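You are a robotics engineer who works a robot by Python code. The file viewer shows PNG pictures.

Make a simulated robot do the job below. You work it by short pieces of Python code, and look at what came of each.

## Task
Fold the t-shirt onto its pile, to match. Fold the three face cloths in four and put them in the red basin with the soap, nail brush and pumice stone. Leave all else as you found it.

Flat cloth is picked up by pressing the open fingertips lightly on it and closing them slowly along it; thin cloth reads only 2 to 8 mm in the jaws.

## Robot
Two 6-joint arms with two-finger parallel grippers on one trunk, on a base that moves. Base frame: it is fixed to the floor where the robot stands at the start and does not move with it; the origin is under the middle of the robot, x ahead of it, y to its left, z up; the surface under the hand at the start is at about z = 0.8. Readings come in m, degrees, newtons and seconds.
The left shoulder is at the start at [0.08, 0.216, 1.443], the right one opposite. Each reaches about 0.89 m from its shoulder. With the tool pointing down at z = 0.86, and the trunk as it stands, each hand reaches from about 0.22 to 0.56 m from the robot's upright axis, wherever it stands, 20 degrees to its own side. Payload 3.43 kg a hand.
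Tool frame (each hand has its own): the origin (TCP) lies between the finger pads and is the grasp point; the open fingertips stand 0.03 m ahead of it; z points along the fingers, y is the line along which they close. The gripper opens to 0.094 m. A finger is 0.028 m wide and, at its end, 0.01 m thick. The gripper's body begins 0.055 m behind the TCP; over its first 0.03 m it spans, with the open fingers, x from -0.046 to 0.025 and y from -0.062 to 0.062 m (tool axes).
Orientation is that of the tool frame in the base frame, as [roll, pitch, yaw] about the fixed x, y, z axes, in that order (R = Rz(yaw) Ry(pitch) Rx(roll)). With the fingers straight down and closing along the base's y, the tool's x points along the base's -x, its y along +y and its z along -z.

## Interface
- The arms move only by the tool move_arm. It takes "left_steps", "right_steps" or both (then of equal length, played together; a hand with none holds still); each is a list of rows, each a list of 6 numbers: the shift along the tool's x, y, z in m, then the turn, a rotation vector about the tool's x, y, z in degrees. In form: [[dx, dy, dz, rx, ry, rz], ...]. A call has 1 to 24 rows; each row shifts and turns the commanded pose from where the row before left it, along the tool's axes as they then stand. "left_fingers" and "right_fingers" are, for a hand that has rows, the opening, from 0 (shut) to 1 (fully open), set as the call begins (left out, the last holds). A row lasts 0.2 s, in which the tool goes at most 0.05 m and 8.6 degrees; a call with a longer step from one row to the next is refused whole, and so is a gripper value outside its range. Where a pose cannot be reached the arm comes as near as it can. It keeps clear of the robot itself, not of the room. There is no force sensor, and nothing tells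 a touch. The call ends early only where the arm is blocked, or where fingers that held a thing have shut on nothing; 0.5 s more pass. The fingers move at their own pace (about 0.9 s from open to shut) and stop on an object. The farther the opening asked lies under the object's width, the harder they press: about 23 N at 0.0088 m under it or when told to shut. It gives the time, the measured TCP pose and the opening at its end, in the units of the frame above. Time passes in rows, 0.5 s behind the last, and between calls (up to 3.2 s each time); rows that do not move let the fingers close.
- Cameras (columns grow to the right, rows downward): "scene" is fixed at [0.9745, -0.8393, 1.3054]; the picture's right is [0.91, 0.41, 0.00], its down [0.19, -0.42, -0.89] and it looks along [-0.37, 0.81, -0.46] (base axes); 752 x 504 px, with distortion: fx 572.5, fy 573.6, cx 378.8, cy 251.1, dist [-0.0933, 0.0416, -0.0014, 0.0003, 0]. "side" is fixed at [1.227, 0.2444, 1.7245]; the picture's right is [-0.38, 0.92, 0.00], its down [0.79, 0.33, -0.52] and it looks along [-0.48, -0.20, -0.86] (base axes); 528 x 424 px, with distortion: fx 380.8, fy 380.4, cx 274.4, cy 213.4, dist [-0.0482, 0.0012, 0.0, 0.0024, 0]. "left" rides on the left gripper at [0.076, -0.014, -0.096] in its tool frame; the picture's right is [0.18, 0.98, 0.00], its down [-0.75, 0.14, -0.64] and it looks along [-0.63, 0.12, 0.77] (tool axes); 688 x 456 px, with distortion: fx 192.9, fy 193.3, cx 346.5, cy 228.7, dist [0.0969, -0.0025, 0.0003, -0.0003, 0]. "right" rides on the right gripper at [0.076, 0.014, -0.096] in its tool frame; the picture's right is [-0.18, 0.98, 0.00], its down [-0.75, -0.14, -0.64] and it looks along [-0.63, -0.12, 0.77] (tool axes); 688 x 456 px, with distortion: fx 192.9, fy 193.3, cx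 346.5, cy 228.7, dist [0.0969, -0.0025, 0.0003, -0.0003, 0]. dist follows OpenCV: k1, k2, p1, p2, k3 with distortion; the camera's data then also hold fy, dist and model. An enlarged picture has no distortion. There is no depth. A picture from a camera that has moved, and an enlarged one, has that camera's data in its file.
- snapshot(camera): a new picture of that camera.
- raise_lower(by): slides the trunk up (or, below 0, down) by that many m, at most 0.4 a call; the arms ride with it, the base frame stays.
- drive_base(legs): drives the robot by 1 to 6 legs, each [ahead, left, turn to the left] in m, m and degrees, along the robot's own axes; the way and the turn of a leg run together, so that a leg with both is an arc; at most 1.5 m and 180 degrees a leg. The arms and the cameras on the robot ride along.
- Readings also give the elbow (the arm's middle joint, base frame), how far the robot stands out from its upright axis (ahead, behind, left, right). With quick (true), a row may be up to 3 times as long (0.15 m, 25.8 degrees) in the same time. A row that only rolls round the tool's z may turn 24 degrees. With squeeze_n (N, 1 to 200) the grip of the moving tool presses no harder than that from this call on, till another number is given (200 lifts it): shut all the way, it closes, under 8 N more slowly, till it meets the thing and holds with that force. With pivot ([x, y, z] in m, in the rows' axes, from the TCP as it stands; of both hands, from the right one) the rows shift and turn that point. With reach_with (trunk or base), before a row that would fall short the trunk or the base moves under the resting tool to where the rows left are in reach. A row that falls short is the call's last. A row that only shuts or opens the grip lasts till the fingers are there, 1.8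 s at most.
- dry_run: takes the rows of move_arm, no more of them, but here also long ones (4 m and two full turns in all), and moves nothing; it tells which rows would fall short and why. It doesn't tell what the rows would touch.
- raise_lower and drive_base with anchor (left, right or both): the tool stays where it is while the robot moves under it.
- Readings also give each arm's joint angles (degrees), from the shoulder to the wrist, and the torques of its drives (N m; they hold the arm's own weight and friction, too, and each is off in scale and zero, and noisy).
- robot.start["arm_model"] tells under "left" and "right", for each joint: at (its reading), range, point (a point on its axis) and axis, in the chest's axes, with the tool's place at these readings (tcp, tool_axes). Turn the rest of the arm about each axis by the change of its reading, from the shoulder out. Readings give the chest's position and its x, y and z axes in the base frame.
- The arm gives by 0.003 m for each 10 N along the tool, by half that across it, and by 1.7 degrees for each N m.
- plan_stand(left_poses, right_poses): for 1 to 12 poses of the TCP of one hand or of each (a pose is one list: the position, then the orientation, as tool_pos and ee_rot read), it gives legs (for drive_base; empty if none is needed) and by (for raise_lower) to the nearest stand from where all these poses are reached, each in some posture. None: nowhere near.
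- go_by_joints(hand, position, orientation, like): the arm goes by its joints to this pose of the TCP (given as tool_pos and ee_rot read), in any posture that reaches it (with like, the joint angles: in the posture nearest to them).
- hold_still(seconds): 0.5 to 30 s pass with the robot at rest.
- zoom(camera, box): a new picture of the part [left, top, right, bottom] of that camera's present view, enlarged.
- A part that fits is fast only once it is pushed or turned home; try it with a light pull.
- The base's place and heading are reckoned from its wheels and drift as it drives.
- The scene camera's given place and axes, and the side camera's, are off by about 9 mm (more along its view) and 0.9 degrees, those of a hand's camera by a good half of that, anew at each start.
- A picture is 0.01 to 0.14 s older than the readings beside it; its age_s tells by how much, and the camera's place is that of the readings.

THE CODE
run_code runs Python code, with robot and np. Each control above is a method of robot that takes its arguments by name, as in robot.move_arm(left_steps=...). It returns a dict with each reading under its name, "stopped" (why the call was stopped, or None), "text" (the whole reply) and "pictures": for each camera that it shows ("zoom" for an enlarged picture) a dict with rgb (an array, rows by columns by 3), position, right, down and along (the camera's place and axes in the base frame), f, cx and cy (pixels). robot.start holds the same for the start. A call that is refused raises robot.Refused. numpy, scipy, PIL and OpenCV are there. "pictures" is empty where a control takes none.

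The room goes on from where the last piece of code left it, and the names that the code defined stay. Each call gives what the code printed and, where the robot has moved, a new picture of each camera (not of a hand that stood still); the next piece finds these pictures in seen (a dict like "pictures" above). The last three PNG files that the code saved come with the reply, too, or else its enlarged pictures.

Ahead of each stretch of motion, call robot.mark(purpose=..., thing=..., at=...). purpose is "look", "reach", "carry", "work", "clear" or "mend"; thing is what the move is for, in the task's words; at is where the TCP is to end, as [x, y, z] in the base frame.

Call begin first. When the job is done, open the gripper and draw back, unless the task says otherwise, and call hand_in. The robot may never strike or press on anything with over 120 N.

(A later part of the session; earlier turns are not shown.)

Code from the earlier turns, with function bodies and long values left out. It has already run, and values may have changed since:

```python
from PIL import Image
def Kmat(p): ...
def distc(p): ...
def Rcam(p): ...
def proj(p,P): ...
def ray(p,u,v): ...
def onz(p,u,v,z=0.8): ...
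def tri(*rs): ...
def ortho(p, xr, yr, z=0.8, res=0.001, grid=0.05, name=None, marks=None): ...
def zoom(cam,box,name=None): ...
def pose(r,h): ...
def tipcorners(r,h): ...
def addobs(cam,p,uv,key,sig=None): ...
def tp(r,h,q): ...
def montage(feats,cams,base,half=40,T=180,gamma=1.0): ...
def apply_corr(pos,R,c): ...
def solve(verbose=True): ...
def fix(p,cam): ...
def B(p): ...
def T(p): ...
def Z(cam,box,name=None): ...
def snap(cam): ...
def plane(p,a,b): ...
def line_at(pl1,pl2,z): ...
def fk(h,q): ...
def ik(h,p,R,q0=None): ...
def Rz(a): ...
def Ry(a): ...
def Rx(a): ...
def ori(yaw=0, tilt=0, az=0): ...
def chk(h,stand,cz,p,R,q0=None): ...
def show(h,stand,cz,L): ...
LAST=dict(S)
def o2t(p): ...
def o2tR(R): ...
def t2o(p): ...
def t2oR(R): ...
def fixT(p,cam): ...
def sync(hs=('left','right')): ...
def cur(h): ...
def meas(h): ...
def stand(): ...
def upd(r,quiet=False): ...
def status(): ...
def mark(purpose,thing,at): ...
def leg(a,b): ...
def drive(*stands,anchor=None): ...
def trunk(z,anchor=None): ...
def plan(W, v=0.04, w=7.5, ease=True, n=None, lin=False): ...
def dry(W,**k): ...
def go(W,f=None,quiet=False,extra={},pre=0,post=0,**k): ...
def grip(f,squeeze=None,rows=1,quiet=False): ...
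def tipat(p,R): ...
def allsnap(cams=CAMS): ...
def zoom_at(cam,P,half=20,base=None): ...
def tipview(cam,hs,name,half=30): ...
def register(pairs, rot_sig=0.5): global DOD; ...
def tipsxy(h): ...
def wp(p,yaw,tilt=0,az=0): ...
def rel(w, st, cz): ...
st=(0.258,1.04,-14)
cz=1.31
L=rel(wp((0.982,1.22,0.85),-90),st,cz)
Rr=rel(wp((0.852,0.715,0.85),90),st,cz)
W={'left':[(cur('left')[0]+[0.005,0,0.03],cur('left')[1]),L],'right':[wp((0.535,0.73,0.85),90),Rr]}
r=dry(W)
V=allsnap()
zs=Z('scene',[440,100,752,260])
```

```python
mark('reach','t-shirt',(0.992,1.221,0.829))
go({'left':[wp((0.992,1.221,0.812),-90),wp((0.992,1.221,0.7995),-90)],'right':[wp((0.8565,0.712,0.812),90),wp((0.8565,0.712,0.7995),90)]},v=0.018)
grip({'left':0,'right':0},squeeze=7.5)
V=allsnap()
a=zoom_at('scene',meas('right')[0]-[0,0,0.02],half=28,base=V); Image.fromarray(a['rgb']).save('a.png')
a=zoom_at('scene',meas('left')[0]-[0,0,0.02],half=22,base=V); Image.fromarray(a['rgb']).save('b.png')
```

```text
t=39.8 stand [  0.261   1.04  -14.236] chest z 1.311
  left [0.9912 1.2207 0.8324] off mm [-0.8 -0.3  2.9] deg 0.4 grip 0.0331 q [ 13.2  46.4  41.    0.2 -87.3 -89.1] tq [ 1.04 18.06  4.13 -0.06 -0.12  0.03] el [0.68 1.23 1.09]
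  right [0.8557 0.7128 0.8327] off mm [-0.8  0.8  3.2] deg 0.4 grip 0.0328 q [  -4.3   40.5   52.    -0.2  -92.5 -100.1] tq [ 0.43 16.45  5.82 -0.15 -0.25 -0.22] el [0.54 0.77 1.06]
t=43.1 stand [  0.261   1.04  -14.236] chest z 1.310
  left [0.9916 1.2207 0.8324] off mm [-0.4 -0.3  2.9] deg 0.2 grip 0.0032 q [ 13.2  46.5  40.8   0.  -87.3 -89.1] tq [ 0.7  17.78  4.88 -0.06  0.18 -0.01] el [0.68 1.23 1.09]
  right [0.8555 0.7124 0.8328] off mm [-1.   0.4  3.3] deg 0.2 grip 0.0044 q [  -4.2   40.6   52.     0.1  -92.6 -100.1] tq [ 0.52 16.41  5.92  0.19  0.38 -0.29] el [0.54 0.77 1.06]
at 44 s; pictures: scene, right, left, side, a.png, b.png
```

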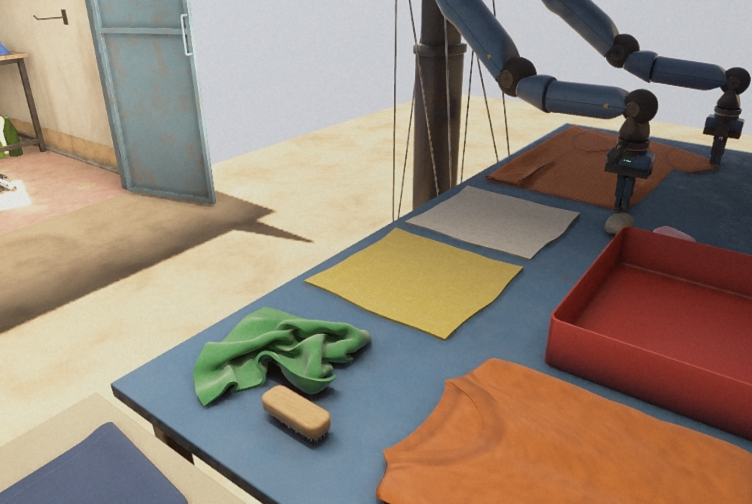

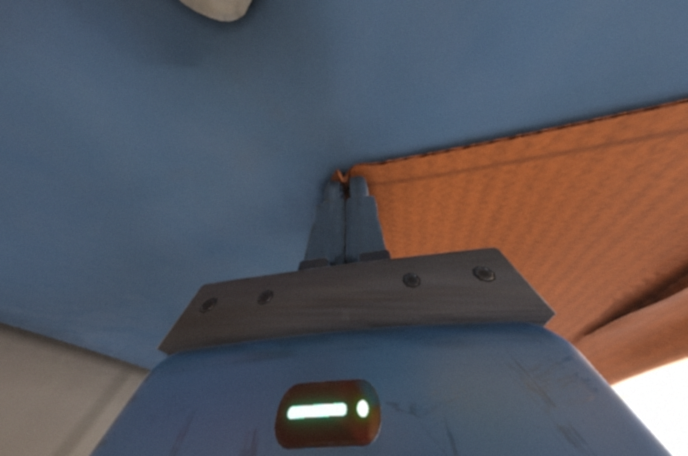

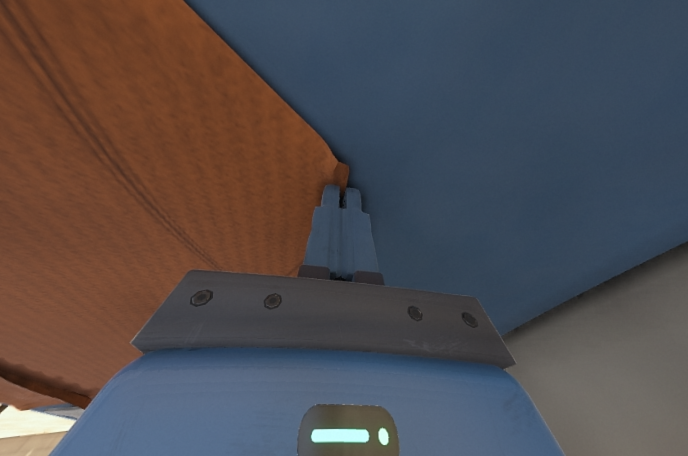

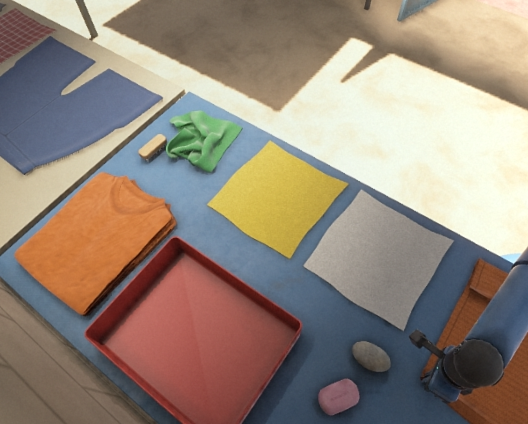

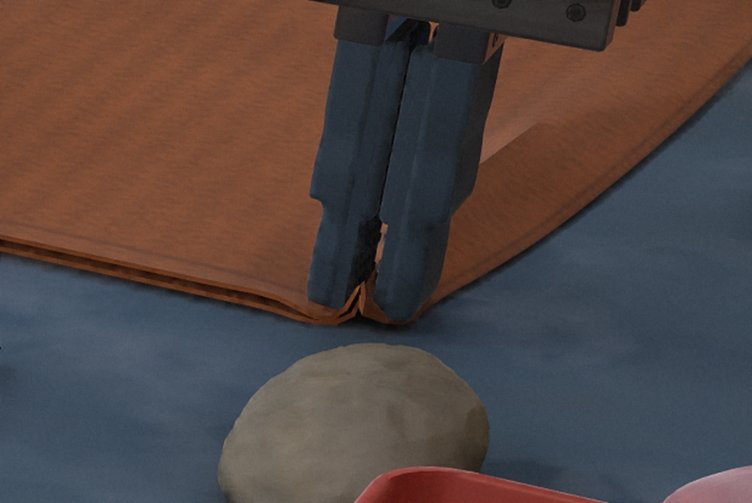

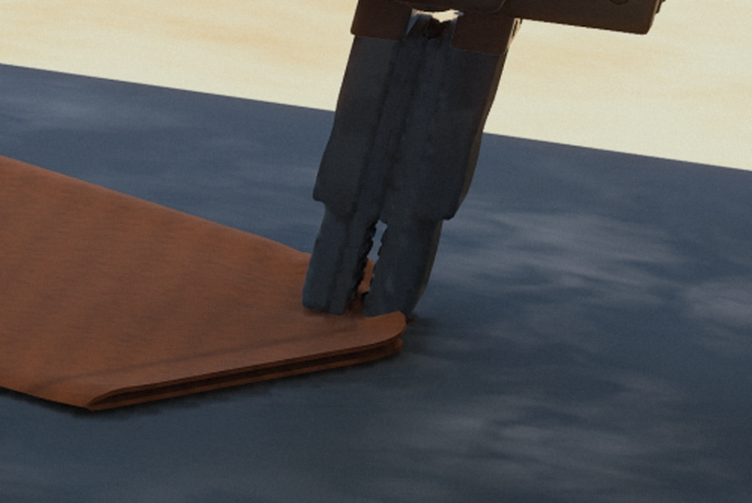

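```python
zs=Z('scene',[440,100,752,260])
ortho(zs,(0.4,1.1),(0.6,1.5),z=0.803,name='c.png',res=0.001)
V=allsnap()
a=zoom_at('left',meas('left')[0]-[0,0,0.02],half=50,base=V); Image.fromarray(a['rgb']).save('b.png')
W={'left':[wp((0.975,1.221,0.84),-90,3),wp((0.91,1.222,0.905),-90,15),wp((0.80,1.224,0.945),-90,28),wp((0.69,1.227,0.895),-90,27),wp((0.605,1.229,0.818),-90,24)],
   'right':[wp((0.85,0.712,0.818),90,2),wp((0.828,0.713,0.845),90,8),wp((0.79,0.714,0.862),90,20),wp((0.752,0.715,0.845),90,35),wp((0.722,0.716,0.818),90,45)]}
r=dry(W,v=0.035)
```

```text
16 rows: every row is in reach
at 44 s; pictures: scene, side, c.png, b.png
```

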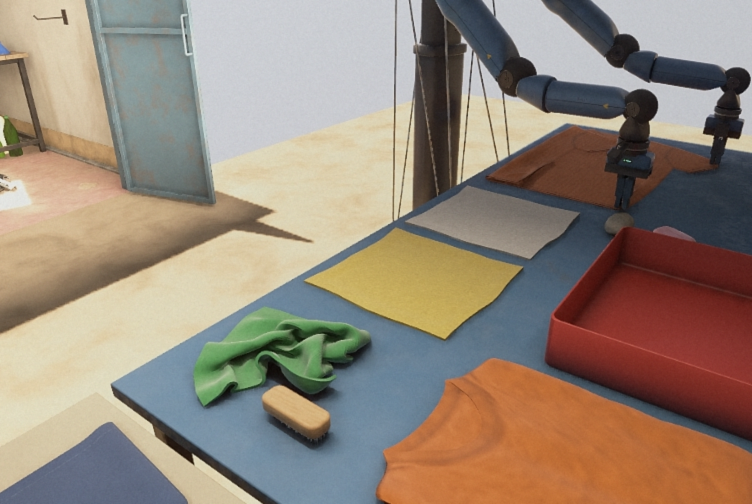

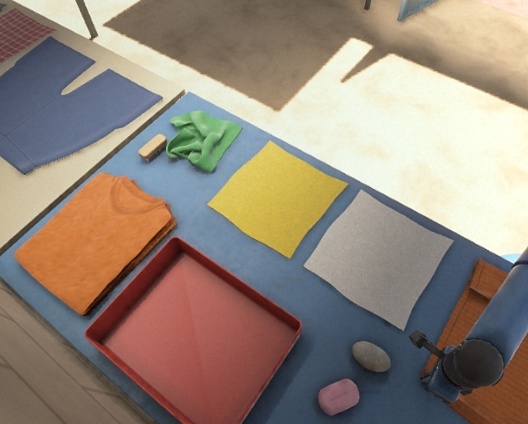

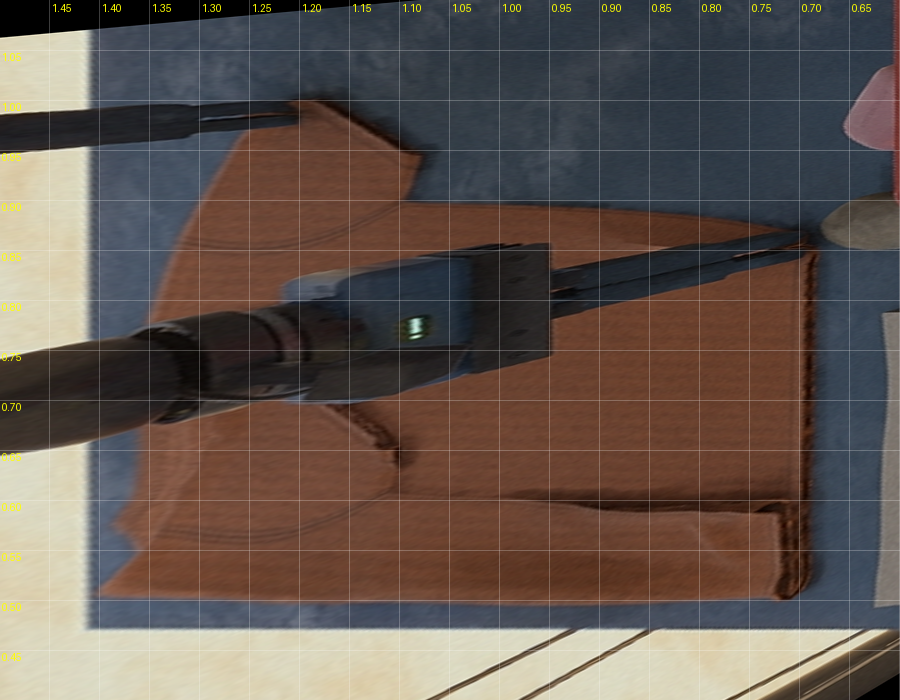

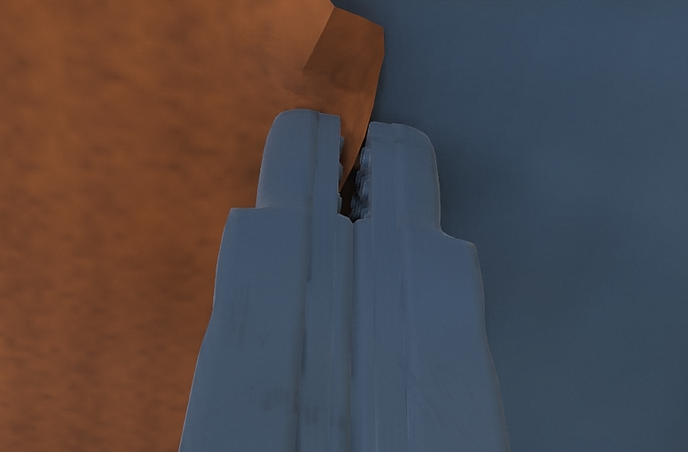

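```python
W={'left':[wp((0.975,1.221,0.84),-90,3),wp((0.91,1.222,0.905),-90,15),wp((0.80,1.224,0.945),-90,28),wp((0.69,1.227,0.895),-90,27),wp((0.600,1.229,0.820),-90,26)],
   'right':[wp((0.85,0.712,0.818),90,2),wp((0.828,0.713,0.845),90,8),wp((0.79,0.714,0.862),90,20),wp((0.748,0.715,0.845),90,35),wp((0.714,0.716,0.820),90,45)]}
r=dry(W,v=0.035)
if 'every row' in r['text']:
    mark('work','t-shirt',W['left'][-1][0])
    go(W,v=0.035,extra={'squeeze_n':200})
    zs=Z('scene',[440,100,752,260],'b.png')
    V=allsnap()
    ortho(V['left'],(0.42,0.95),(0.95,1.45),z=0.806,name='a.png',res=0.0007)
    Z('scene',[520,150,640,230],'c.png')
```

```text
16 rows: every row is in reach
t=47.8 stand [  0.261   1.04  -14.236] chest z 1.310
  left [0.586  1.2289 0.8459] off mm [-0.8 -0.1 -1.1] deg 0.3 grip 0.0022 q [ 12.8 -41.3 141.   -0.6 -73.9 -88.7] tq [ 0.9  -3.69  6.82 -0.08  0.48 -0.08] el [0.18 1.24 1.01]
  right [0.6921 0.7166 0.8405] off mm [-0.7  0.6 -0.7] deg 0.2 grip 0.0032 q [   5.9  -11.5  115.    16.   -61.4 -112.3] tq [ 0.43  6.42  8.77  0.16  0.62 -0.23] el [0.25 0.83 0.95]
at 48 s; pictures: scene, right, left, side, b.png, a.png, c.png
```

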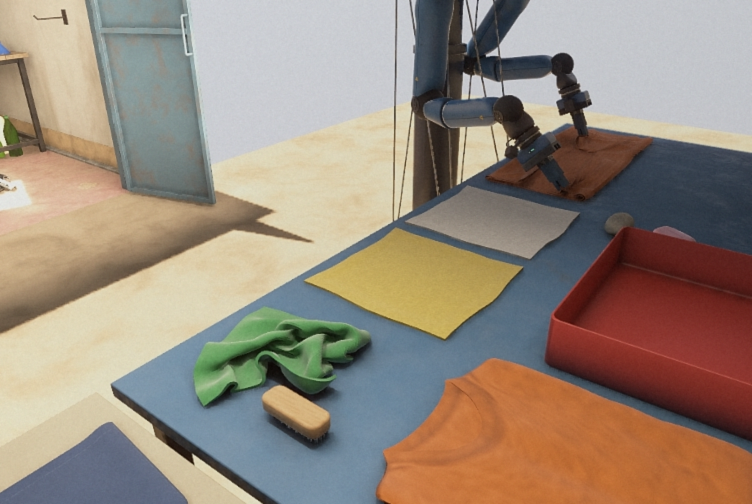

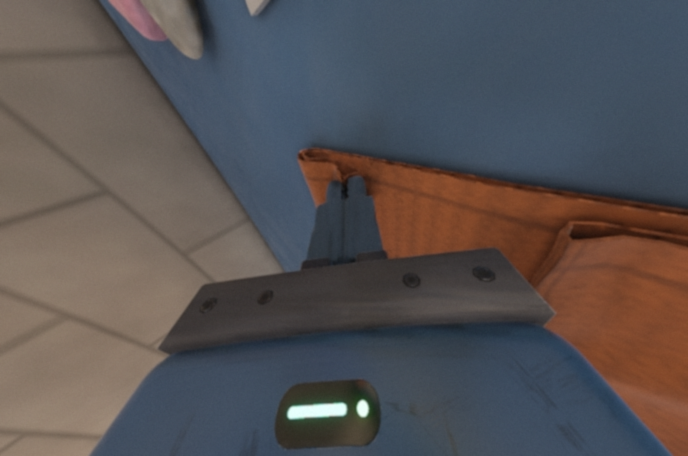

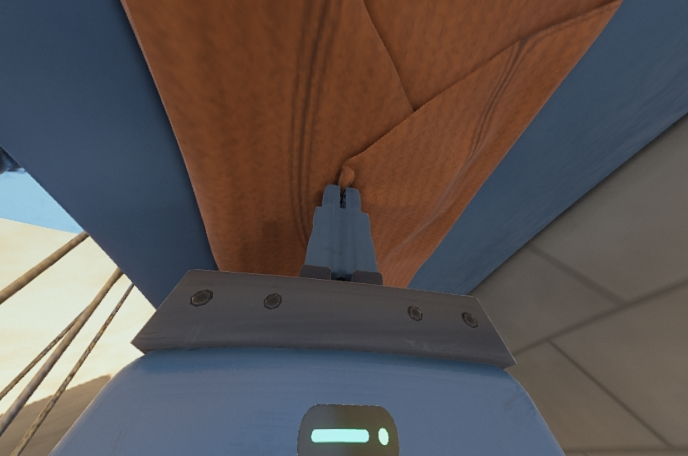

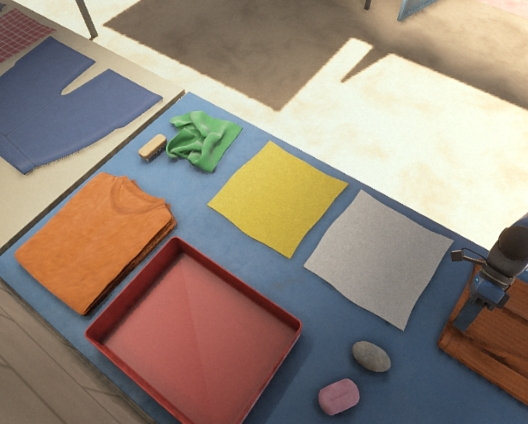

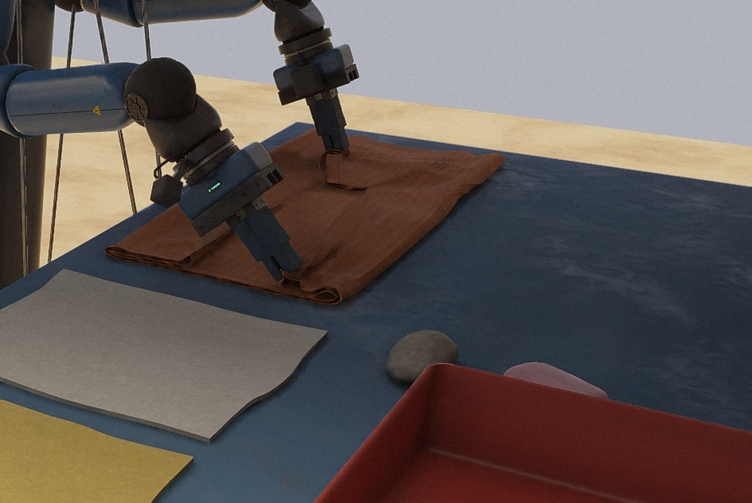

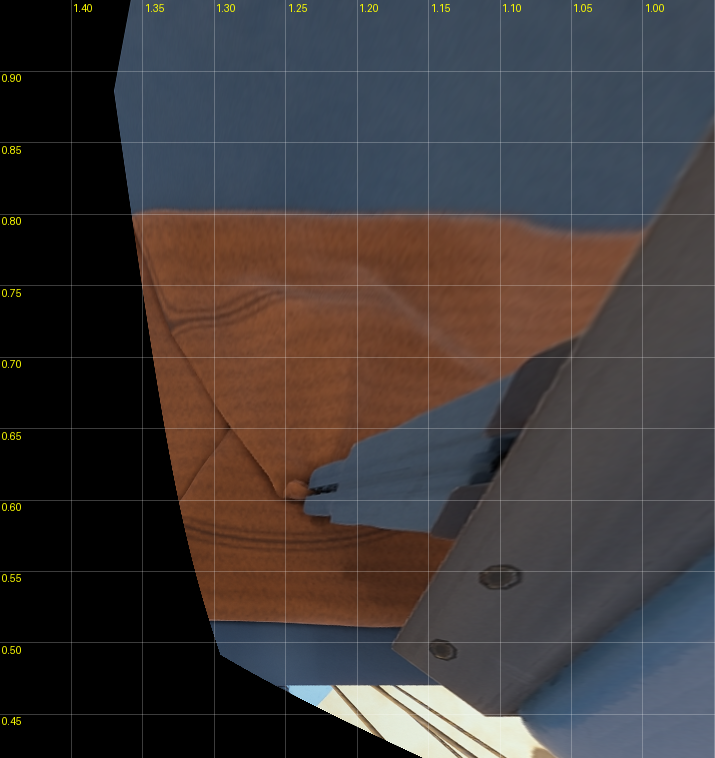

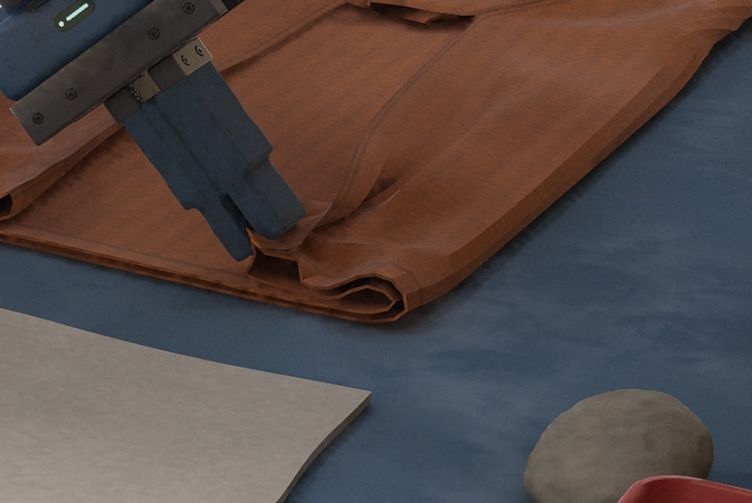

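```python
V=allsnap()
ortho(V['right'],(0.45,0.9),(0.6,1.0),z=0.806,name='a.png',res=0.0006)
zs=Z('scene',[440,100,752,260])
ortho(zs,(0.4,1.0),(0.6,1.5),z=0.807,name='b.png',res=0.001)
zd=Z('side',[400,240,528,424]); ortho(zd,(0.45,0.9),(0.6,1.0),z=0.806,name='c.png',res=0.0006)
```

```text
at 48 s; pictures: a.png, b.png, c.png
```

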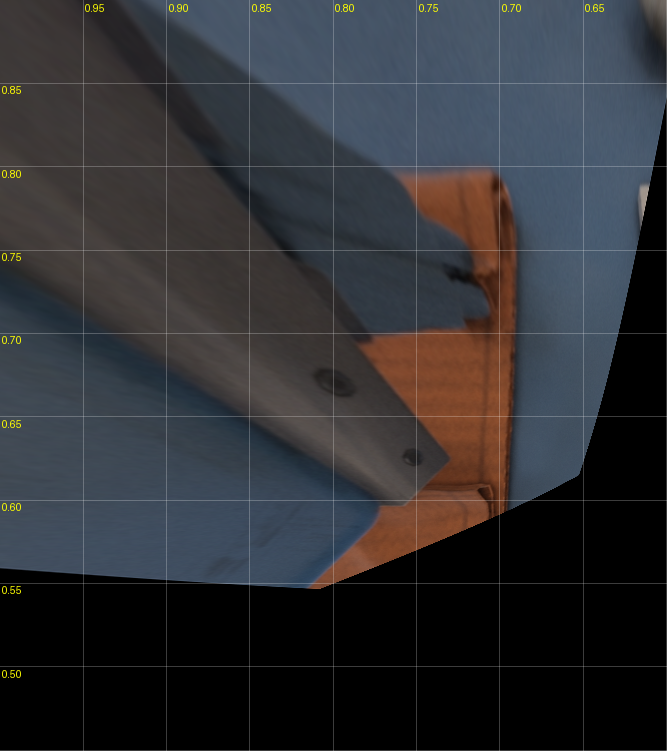

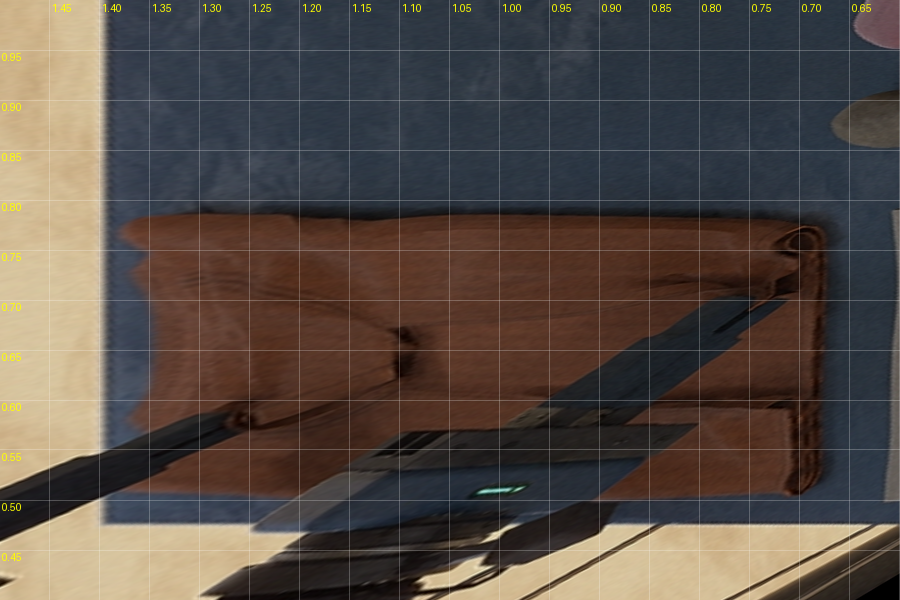

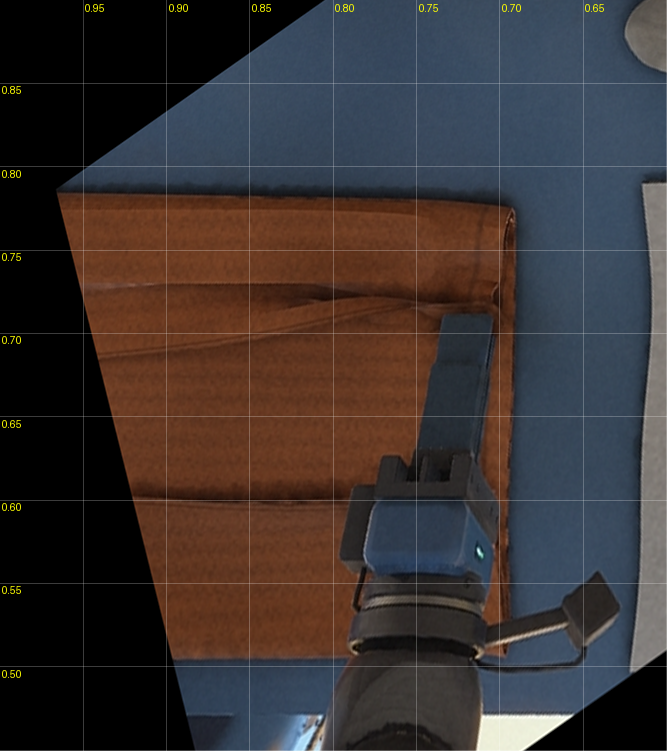

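```python
mark('work','t-shirt',tipat((0.592,1.229,0.820),ori(-90,26)))
go({'left':[wp((0.592,1.229,0.821),-90,26)],'right':[wp((0.707,0.716,0.821),90,45)]},quiet=True)
mark('clear','t-shirt',cur('left')[0])
grip({'left':0.026,'right':0.024})
Z('scene',[520,150,640,230],'c.png')
Z('scene',[545,110,645,176],'b.png')
```

```text
t=53.8 stand [  0.261   1.04  -14.236] chest z 1.310
  left [0.5778 1.2288 0.8466] off mm [-1.1 -0.2 -1.4] deg 0.3 grip 0.0263 q [ 12.5 -43.  141.6  -0.8 -72.9 -88.4] tq [ 0.49 -2.94  7.04 -0.05  0.58 -0.01] el [0.17 1.24 1.02]
  right [0.6857 0.7168 0.8414] off mm [-0.1  0.8 -0.8] deg 0.2 grip 0.0242 q [   6.3  -12.4  116.    16.3  -61.5 -112.7] tq [ 0.36  5.68  8.78  0.19  0.64 -0.3 ] el [0.24 0.83 0.95]
at 54 s; pictures: scene, right, left, side, c.png, b.png
```

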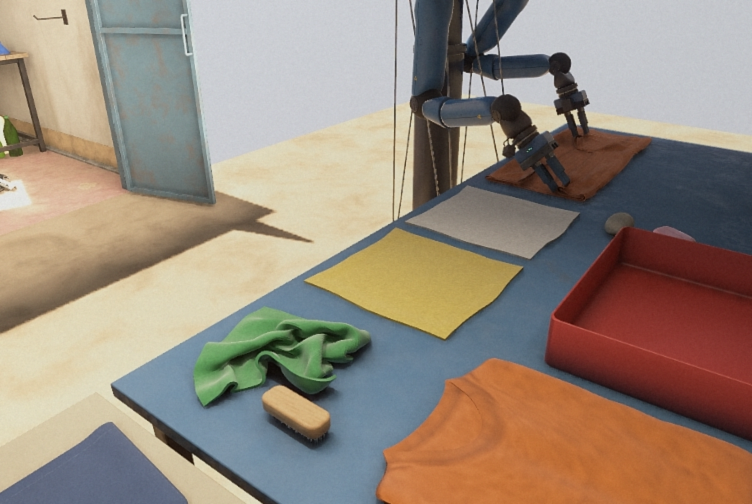

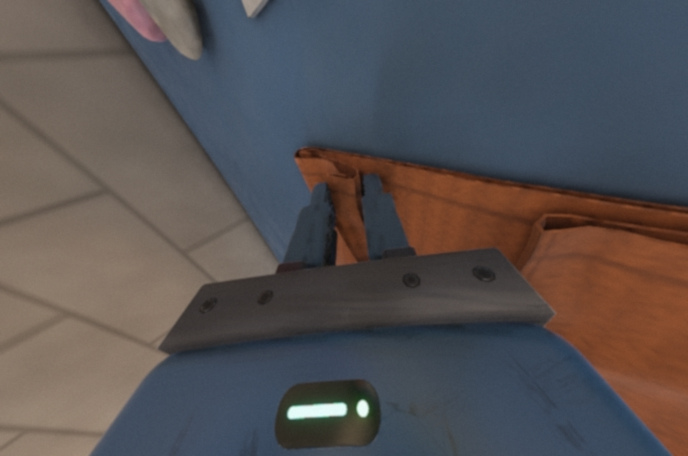

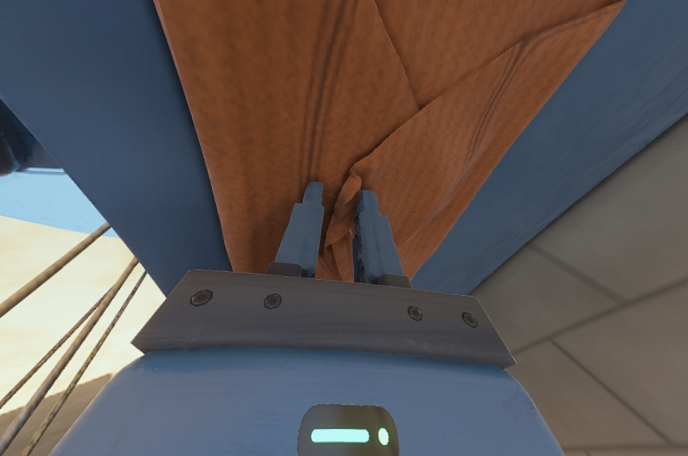

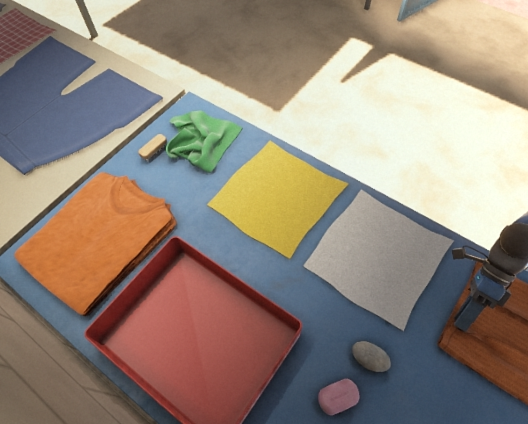

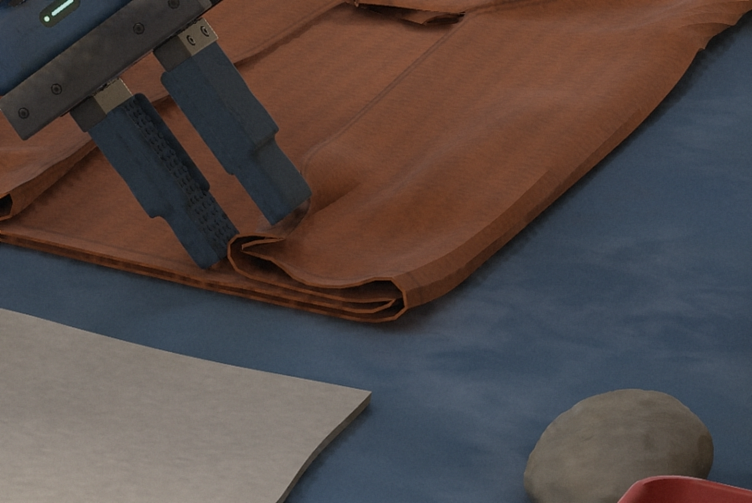

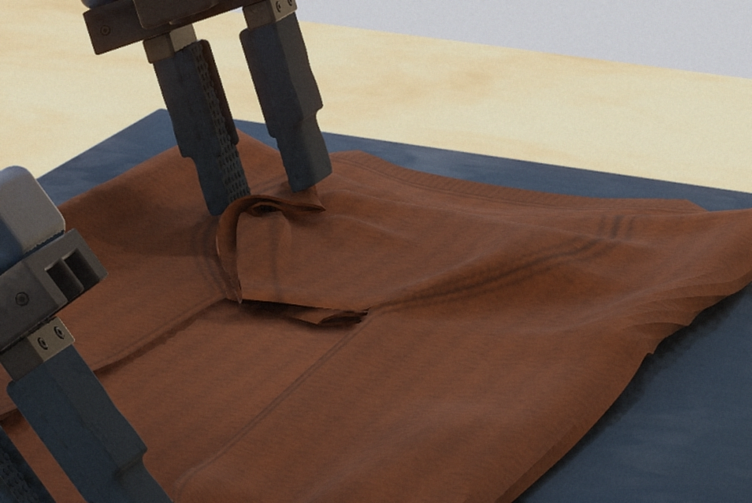

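```python
W={'left':[wp((0.598,1.228,0.8215),-90,8),wp((0.575,1.228,0.820),-90,5),wp((0.55,1.229,0.820),-90,3),wp((0.545,1.235,0.875),-90,4)],
   'right':[wp((0.713,0.716,0.8165),90,12),wp((0.69,0.716,0.8145),90,7),wp((0.665,0.716,0.8145),90,5),wp((0.655,0.725,0.875),90,12)]}
r=dry(W,v=0.025)
if 'every row' in r['text']:
    mark('work','t-shirt',W['left'][-1][0])
    go(W,v=0.025)
    zs=Z('scene',[470,105,680,235],'b.png')
    ortho(zs,(0.4,1.0),(0.6,1.5),z=0.807,name='a.png',res=0.001)
    V=allsnap()
    ortho(V['left'],(0.42,0.95),(0.95,1.45),z=0.806,name='c.png',res=0.0007)
```

```text
10 rows: left hand would fall short: row 9, 10 (row 9: joint 3 at its end (1 is at the shoulder); short by 0.012 m and 0.0 degrees; the last pose is in reach with the trunk moved by 0.05 m; with reach_with the robot looks for a place from which the rows are in reach)
at 54 s; pictures: scene, side
```

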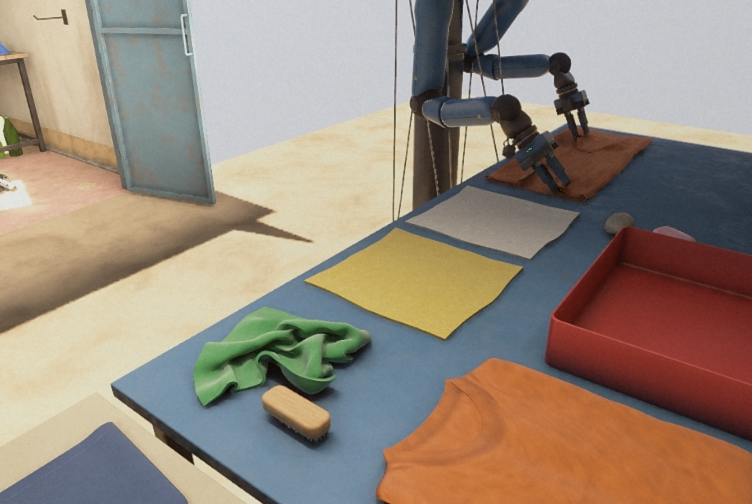

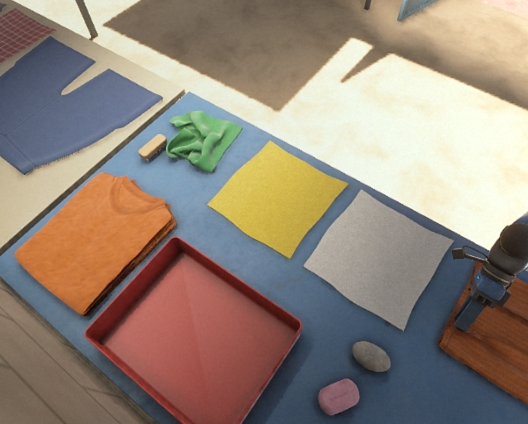

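```python
W={'left':[wp((0.598,1.228,0.8215),-90,8),wp((0.575,1.228,0.820),-90,5),wp((0.552,1.229,0.821),-90,2)],
   'right':[wp((0.713,0.716,0.8165),90,12),wp((0.69,0.716,0.8145),90,7),wp((0.665,0.716,0.8155),90,5)]}
r=dry(W,v=0.025)
if 'every row' in r['text']:
    mark('work','t-shirt',W['left'][-1][0])
    go(W,v=0.025,quiet=True)
    mark('clear','t-shirt',W['left'][-1][0]+[0,0,0.11])
    trunk(1.42)
    zs=Z('scene',[470,105,680,235],'b.png')
    ortho(zs,(0.4,1.0),(0.6,1.5),z=0.807,name='a.png',res=0.001)
    V=allsnap()
    ortho(V['left'],(0.42,0.95),(0.95,1.45),z=0.806,name='c.png',res=0.0007)
```

```text
8 rows: every row is in reach
t=57.8 stand [  0.261   1.04  -14.236] chest z 1.419
  left [0.5498 1.2286 0.9587] off mm [0. 0. 0.] deg 0.0 grip 0.0263 q [  13.   -31.4  141.2   -0.1 -107.8  -88.9] tq [ 1.15 -1.05  6.78 -0.03 -0.04 -0.05] el [0.23 1.23 1.09]
  right [0.6617 0.7163 0.9543] off mm [0. 0. 0.] deg 0.0 grip 0.0242 q [   0.9    5.1  109.2    1.4 -109.5 -104.5] tq [ 0.14 10.54  8.08 -0.13 -0.03 -0.21] el [0.35 0.8  1.06]
at 58 s; pictures: scene, right, left, side, b.png, a.png, c.png
```

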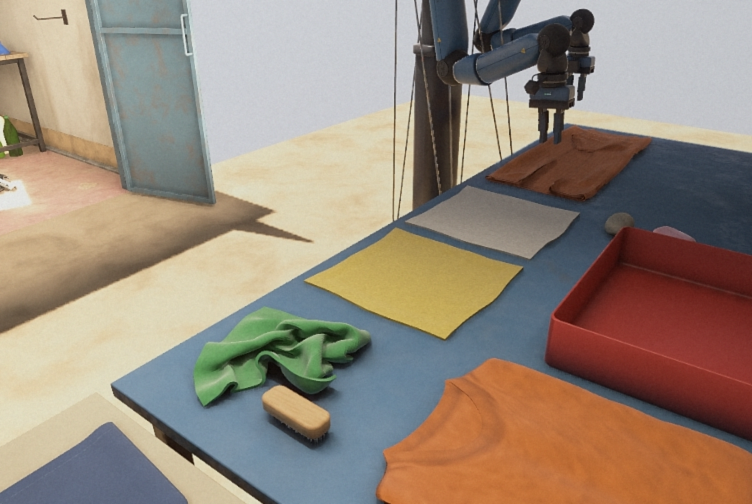

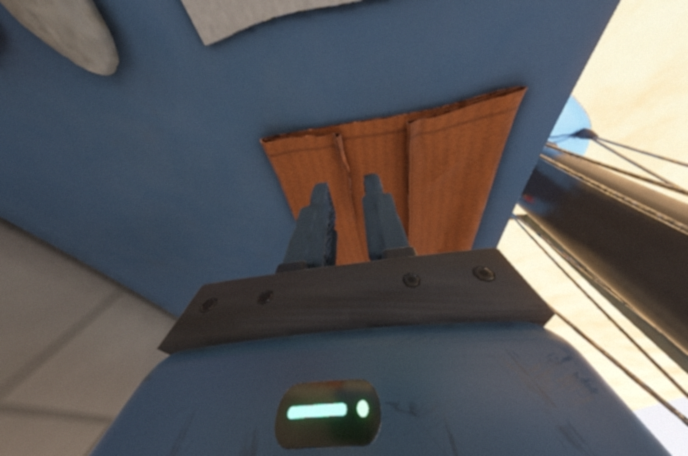

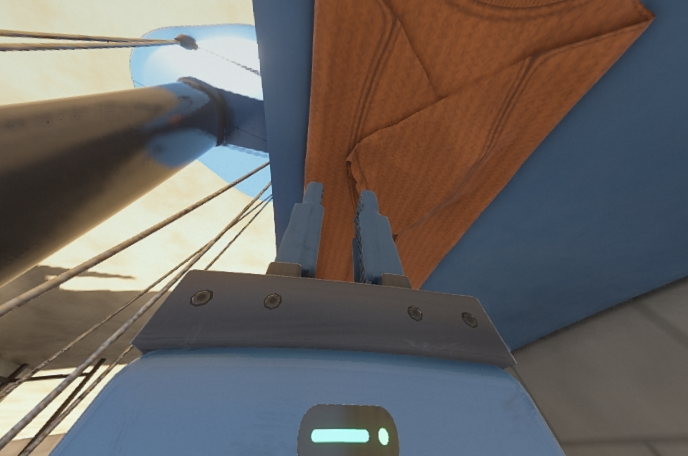

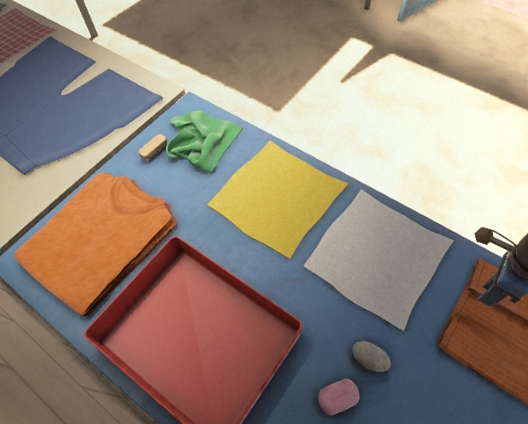

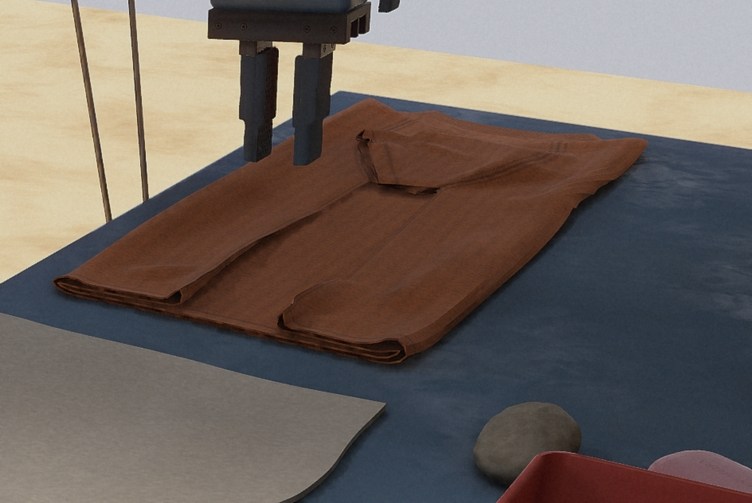

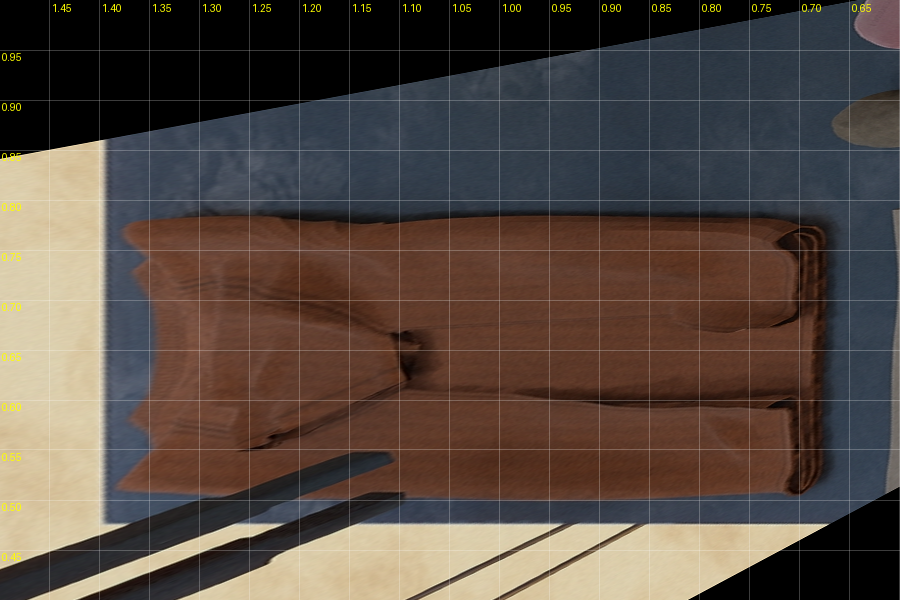

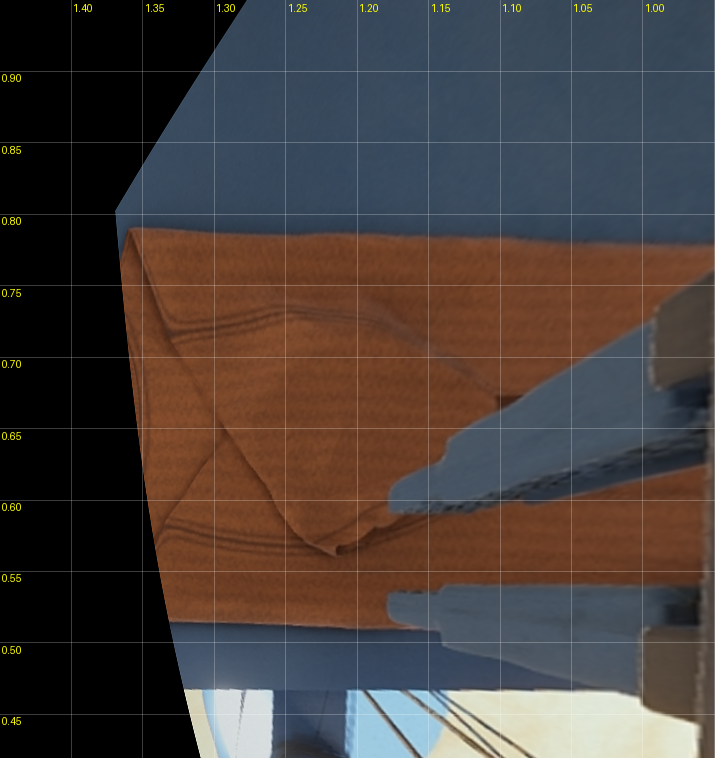

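```python
L1=0.3643; 
def fast_ik(h,stand_,cz,p,R):
    # closed form, elbow down; returns q(6), elbow, wrist (table frame) or None
    Rs=Rz(stand_[2]); o=np.array([stand_[0],stand_[1],cz]); pc=Rs.T@(np.array(p)-o); Rc=Rs.T@R
    sg=1 if h=='left' else -1; Sh=np.array([0.0796,sg*0.2156,0]); w=pc-0.205*Rc[:,2]; d=w-Sh
    az=np.arctan2(d[1],d[0]); rr=np.hypot(d[0],d[1]); D=np.hypot(rr,d[2]); L2=0.3199; off=np.radians(6.64)
    c=(D*D-L1*L1-L2*L2)/(2*L1*L2)
    if abs(c)>1: return None
    b=np.arccos(c); a=np.arctan2(rr,-d[2])-np.arctan2(L2*np.sin(b),L1+L2*np.cos(b))   # upper arm from straight down
    el=Sh+L1*np.array([np.sin(a)*np.cos(az),np.sin(a)*np.sin(az),-np.cos(a)])
    q2=np.degrees(a)-5.85; q4=np.degrees(b+off)+5.85
    fp=np.radians(q2+q4-90); fa=np.array([np.cos(fp)*np.cos(az),np.cos(fp)*np.sin(az),np.sin(fp)])
    bend=np.degrees(np.arccos(np.clip(fa@Rc[:,2],-1,1)))
    return dict(q1=sg*np.degrees(az),q2=q2,q4=q4,bend=bend,sh=Rs@Sh+o,el=Rs@el+o,w=Rs@w+o,p=np.array(p),R=R,elc=el,wc=w)
k=fast_ik('left',stand(),LAST['chest position'][2],*meas('left')); print({a:np.round(b,2) for a,b in k.items() if a!='R'})
def segd(a,b,c,d):
    A=a+np.linspace(0,1,9)[:,None]*(b-a); C=c+np.linspace(0,1,9)[:,None]*(d-c)
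    return np.sqrt(((A[:,None]-C[None])**2).sum(2).min())
def caps(k):
    p,R=k['p'],k['R']
    return [(k['sh'],k['el'],0.058),(k['el'],k['w'],0.052),(k['w'],p-0.10*R[:,2],0.052),(p+R@[0,-0.04,-0.08],p+R@[0,0.04,-0.08],0.042),(p+R@[0.076,0,-0.096],p+R@[0.07,0,-0.11],0.028),(p-0.05*R[:,2],p+0.02*R[:,2],0.02)]
def margin(st,cz,wl,wr,verbose=False):
    m={}; K={}
    for h,w in(('left',wl),('right',wr)):
        if w is None: continue
        k=fast_ik(h,st,cz,*w)
        if k is None: return -1
        K[h]=k; s=h[0]
        m[s+'q4']=min(k['q4']-22,146-k['q4'])*0.004; m[s+'bend']=(114-k['bend'])*0.004; m[s+'q1']=(105-abs(k['q1']))*.004; m[s+'q2']=(k['q2']+62)*.004
        m[s+'tab']=k['el'][2]-0.058-0.80 if k['el'][0]>0.40 else 1
        m[s+'body']=min(np.hypot(*x[:2]) for x in [k['elc'],k['wc'],(k['elc']+k['wc'])/2])-0.195
    if len(K)==2: m['arms']=min(segd(a,b,c,d)-r1-r2 for a,b,r1 in caps(K['left']) for c,d,r2 in caps(K['right']))
    if verbose: print(min(m,key=m.get),round(min(m.values()),3),{h:[round(K[h][x]) for x in('q1','q2','q4','bend')] for h in K},round(m.get('arms',0),3))
    return min(m.values())
def pair(v,z,t): return wp((0.537,v,z),0,t,90),wp((0.767,v,z),0,t,90)
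import itertools
first=[pair(1.338,.80,0),pair(1.338,.85,0),pair(1.27,.92,12),pair(1.17,1.01,30)]
second=[pair(0.90,1.01,45),pair(0.80,.91,45),pair(0.735,.825,45),pair(0.73,.825,10),pair(0.68,.825,5)]
res=[]
for u,hd,cz in itertools.product((0.12,0.18,0.24),(30,40,50,60),(1.36,1.42,1.48)):
    b1=max((min(margin((u,v,hd),cz,*x) for x in first),v) for v in np.arange(0.7,1.12,0.04))
    b2=max((min(margin((u,v,hd),cz,*x) for x in second),v) for v in np.arange(0.2,0.8,0.04))
    res.append((min(b1[0],b2[0]),u,hd,cz,b1,b2))
for x in sorted(res,reverse=True)[:10]: print(np.round(x[:4],3),np.round(x[4],3),np.round(x[5],3))
```

```text
{'q1': np.float64(13.94), 'q2': np.float64(-31.85), 'q4': np.float64(141.43), 'bend': np.float64(107.68), 'sh': array([0.39, 1.23, 1.42]), 'el': array([0.23, 1.23, 1.09]), 'w': array([0.54, 1.23, 1.16]), 'p': array([0.55, 1.23, 0.96]), 'elc': array([-0.08,  0.18, -0.33]), 'wc': array([ 0.23,  0.25, -0.26])}
[-0.021  0.12  60.     1.36 ] [-0.021  0.98 ] [0.025 0.32 ]
[-0.023  0.18  60.     1.36 ] [-0.023  0.9  ] [0.032 0.28 ]
[-0.026  0.24  60.     1.42 ] [-0.026  0.9  ] [0.02 0.24]
[-0.031  0.12  50.     1.36 ] [-0.031  1.02 ] [0.03 0.36]
[-0.032  0.12  50.     1.42 ] [-0.032  1.06 ] [-0.013  0.4  ]
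[-0.034  0.24  60.     1.36 ] [-0.034  0.86 ] [0.031 0.24 ]
[-0.04  0.24 40.    1.48] [-0.04  1.06] [0.011 0.4  ]
[-0.043  0.24  50.     1.42 ] [-0.043  0.98 ] [0.017 0.32 ]
[-0.043  0.18  50.     1.42 ] [-0.043  1.02 ] [0.015 0.36 ]
[-0.045  0.24  50.     1.48 ] [-0.045  1.02 ] [0.008 0.36 ]
at 58 s; pictures: none, as the robot has not moved
```

```python
for x in first: margin((0.18,0.94,60),1.38,*x,verbose=True)
print()
for x in first: margin((0.24,1.0,45),1.42,*x,verbose=True)
first=[pair(1.338,.80,0),pair(1.338,.84,0),pair(1.27,.91,28),pair(1.18,1.0,55)]
second=[pair(0.89,1.0,55),pair(0.80,.91,50),pair(0.735,.825,45),pair(0.73,.825,10),pair(0.68,.825,5)]
res=[]
for u,hd,cz in itertools.product((0.12,0.16,0.20,0.24),(30,40,50,60),(1.34,1.38,1.42,1.46)):
    b1=max((min(margin((u,v,hd),cz,*x) for x in first),v) for v in np.arange(0.8,1.14,0.03))
    b2=max((min(margin((u,v,hd),cz,*x) for x in second),v) for v in np.arange(0.2,0.6,0.04))
    res.append((min(b1[0],b2[0]),u,hd,cz,b1,b2))
for x in sorted(res,reverse=True)[:12]: print(np.round(x[:4],3),np.round(x[4],3),np.round(x[5],3))
```

```text
arms 0.074 {'left': [-36, 35, 49, 84], 'right': [10, 39, 41, 81]} 0.074
arms 0.074 {'left': [-36, 33, 61, 94], 'right': [10, 37, 55, 92]} 0.074
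lbend 0.029 {'left': [-48, 28, 82, 107], 'right': [18, 23, 90, 105]} 0.055
lbody -0.031 {'left': [-67, 30, 90, 119], 'right': [37, 14, 116, 114]} 0.021

lbody 0.044 {'left': [-27, 9, 81, 91], 'right': [-9, 35, 42, 77]} 0.074
lbody 0.043 {'left': [-27, 9, 90, 100], 'right': [-9, 32, 57, 88]} 0.074
lbend 0.012 {'left': [-43, 8, 104, 111], 'right': [0, 16, 93, 100]} 0.062
lbend -0.053 {'left': [-67, 15, 106, 127], 'right': [20, 5, 120, 109]} 0.028
[-0.027  0.24  50.     1.34 ] [-0.027  0.89 ] [0.038 0.24 ]
[-0.034  0.24  50.     1.38 ] [-0.034  0.92 ] [0.027 0.28 ]
[-0.035  0.12  50.     1.34 ] [-0.035  1.01 ] [0.027 0.36 ]
[-0.035  0.24  60.     1.34 ] [-0.035  0.86 ] [0.047 0.2  ]
[-0.035  0.2   50.     1.34 ] [-0.035  0.92 ] [0.033 0.28 ]
[-0.036  0.16  50.     1.34 ] [-0.036  0.95 ] [0.03 0.32]
[-0.036  0.12  40.     1.34 ] [-0.036  1.04 ] [0.023 0.4  ]
[-0.037  0.12  60.     1.34 ] [-0.037  0.95 ] [0.03 0.28]
[-0.039  0.12  40.     1.38 ] [-0.039  1.07 ] [0.018 0.44 ]
[-0.042  0.24  50.     1.42 ] [-0.042  0.95 ] [0.017 0.32 ]
[-0.043  0.24  60.     1.38 ] [-0.043  0.89 ] [0.032 0.24 ]
[-0.044  0.2   60.     1.34 ] [-0.044  0.89 ] [0.041 0.24 ]
at 58 s; pictures: none, as the robot has not moved
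```

```python
def pr(v,z,tl=0,tr=0,azl=30,azr=70,yl=0,yr=0): return wp((0.537,v,z),yl,tl,azl),wp((0.767,v,z),yr,tr,azr)
res=[]
for u,hd,c1,c2 in itertools.product((0.18,0.21,0.24),(30,35,40,45,50,55),(1.28,1.32,1.36),(1.44,1.49)):
  for v1 in np.arange(0.86,1.12,0.02):
    z1=1.0-(c2-c1)
    best=-1
    for t in (0,10,20):
        A=[pr(1.338,.80),pr(1.338,.825),pr(1.24,z1,t,t)]
        m1=min(margin((u,v1,hd),c1,*x) for x in A)
        if m1<-0.01: continue
        v2=v1-(1.24-0.915)
        D=[pr(0.825,.91,t/2,t/2),pr(0.735,.825),pr(0.69,.825)]
        m2=min(margin((u,v2,hd),c2,*x) for x in D)
        res.append((min(m1,m2),u,v1,hd,c1,c2,t,m1,m2))
for x in sorted(res,reverse=True)[:14]: print(np.round(x,3))
```

```text
[-0.003  0.24   0.98  30.     1.32   1.44  20.    -0.003 -0.001]
[-0.004  0.24   0.98  30.     1.32   1.49  20.    -0.003 -0.004]
[-0.004  0.24   0.98  30.     1.32   1.49  10.    -0.003 -0.004]
[-0.004  0.24   0.96  35.     1.32   1.44  20.     0.    -0.004]
[-0.005  0.24   0.86  50.     1.28   1.44  20.    -0.002 -0.005]
[-0.005  0.24   0.86  50.     1.28   1.44  10.    -0.002 -0.005]
[-0.006  0.24   0.86  50.     1.28   1.49  20.    -0.002 -0.006]
[-0.006  0.24   0.86  50.     1.28   1.49  10.    -0.002 -0.006]
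[-0.006  0.24   0.86  50.     1.28   1.49   0.    -0.002 -0.006]
[-0.007  0.24   0.96  35.     1.32   1.49  20.     0.    -0.007]
[-0.007  0.24   0.96  35.     1.32   1.49  10.     0.    -0.007]
[-0.007  0.24   0.96  35.     1.32   1.49   0.    -0.007 -0.007]
[-0.007  0.24   0.94  40.     1.32   1.44  20.     0.006 -0.007]
[-0.007  0.24   0.94  40.     1.32   1.44  10.    -0.005 -0.007]
at 58 s; pictures: none, as the robot has not moved
```

```python
res=[]
for u,hd,cz in itertools.product((0.16,0.20,0.24),(30,35,40,45,50,55),(1.34,1.38,1.42,1.46)):
    b1=(-1,)
    for v1 in np.arange(0.86,1.16,0.02):
        m0=min(margin((u,v1,hd),cz,*x) for x in [pr(1.338,.80),pr(1.338,.83)])
        if m0<0: continue
        for tl,tr,azl in itertools.product((20,30,40),(20,30,40),(30,60)):
            m=min(m0,margin((u,v1,hd),cz,*pr(1.245,0.99,tl,tr,azl)),margin((u,v1,hd),cz,*pr(1.30,0.90,tl/2,tr/2,azl)))
            b1=max(b1,(m,v1,tl,tr,azl))
    if b1[0]<0: continue
    _,v1,tl,tr,azl=b1
    b2=max((min(margin((u,v,hd),cz,*x) for x in [pr(0.91,.99,tl,tr,azl),pr(0.82,.905,35,35,80,90),pr(0.735,.825,35,35,90,90),pr(0.735,.825,8,8,90,90),pr(0.68,.825,5,5,90,90)]),v) for v in np.arange(0.2,0.66,0.02))
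    res.append((min(b1[0],b2[0]),u,hd,cz)+b1+b2)
for x in sorted(res,reverse=True)[:14]: print(np.round(x,3))
```

```text
[ 0.03   0.24  55.     1.34   0.03   0.88  30.    40.    30.     0.046  0.24 ]
[ 0.028  0.24  50.     1.34   0.028  0.9   40.    40.    30.     0.039  0.26 ]
[ 0.027  0.24  55.     1.38   0.027  0.9   40.    40.    30.     0.039  0.26 ]
[ 0.027  0.24  45.     1.38   0.027  0.96  30.    40.    30.     0.033  0.3  ]
[ 0.026  0.2   55.     1.34   0.026  0.9   30.    40.    30.     0.049  0.26 ]
[ 0.025  0.24  40.     1.38   0.025  0.98  30.    40.    30.     0.032  0.32 ]
[ 0.025  0.24  50.     1.42   0.025  0.96  30.    40.    30.     0.03   0.3  ]
[ 0.024  0.24  40.     1.42   0.024  1.    20.    40.    30.     0.026  0.36 ]
[ 0.023  0.24  45.     1.34   0.023  0.92  40.    40.    30.     0.031  0.28 ]
[ 0.023  0.24  50.     1.38   0.023  0.94  30.    40.    30.     0.035  0.28 ]
[ 0.023  0.24  45.     1.42   0.023  0.98  20.    40.    30.     0.025  0.34 ]
[ 0.021  0.2   40.     1.34   0.021  0.98  40.    40.    30.     0.028  0.34 ]
[ 0.021  0.24  55.     1.42   0.021  0.94  30.    40.    30.     0.033  0.28 ]
[ 0.02   0.2   45.     1.34   0.02   0.96  40.    40.    30.     0.035  0.3  ]
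at 58 s; pictures: none, as the robot has not moved
```

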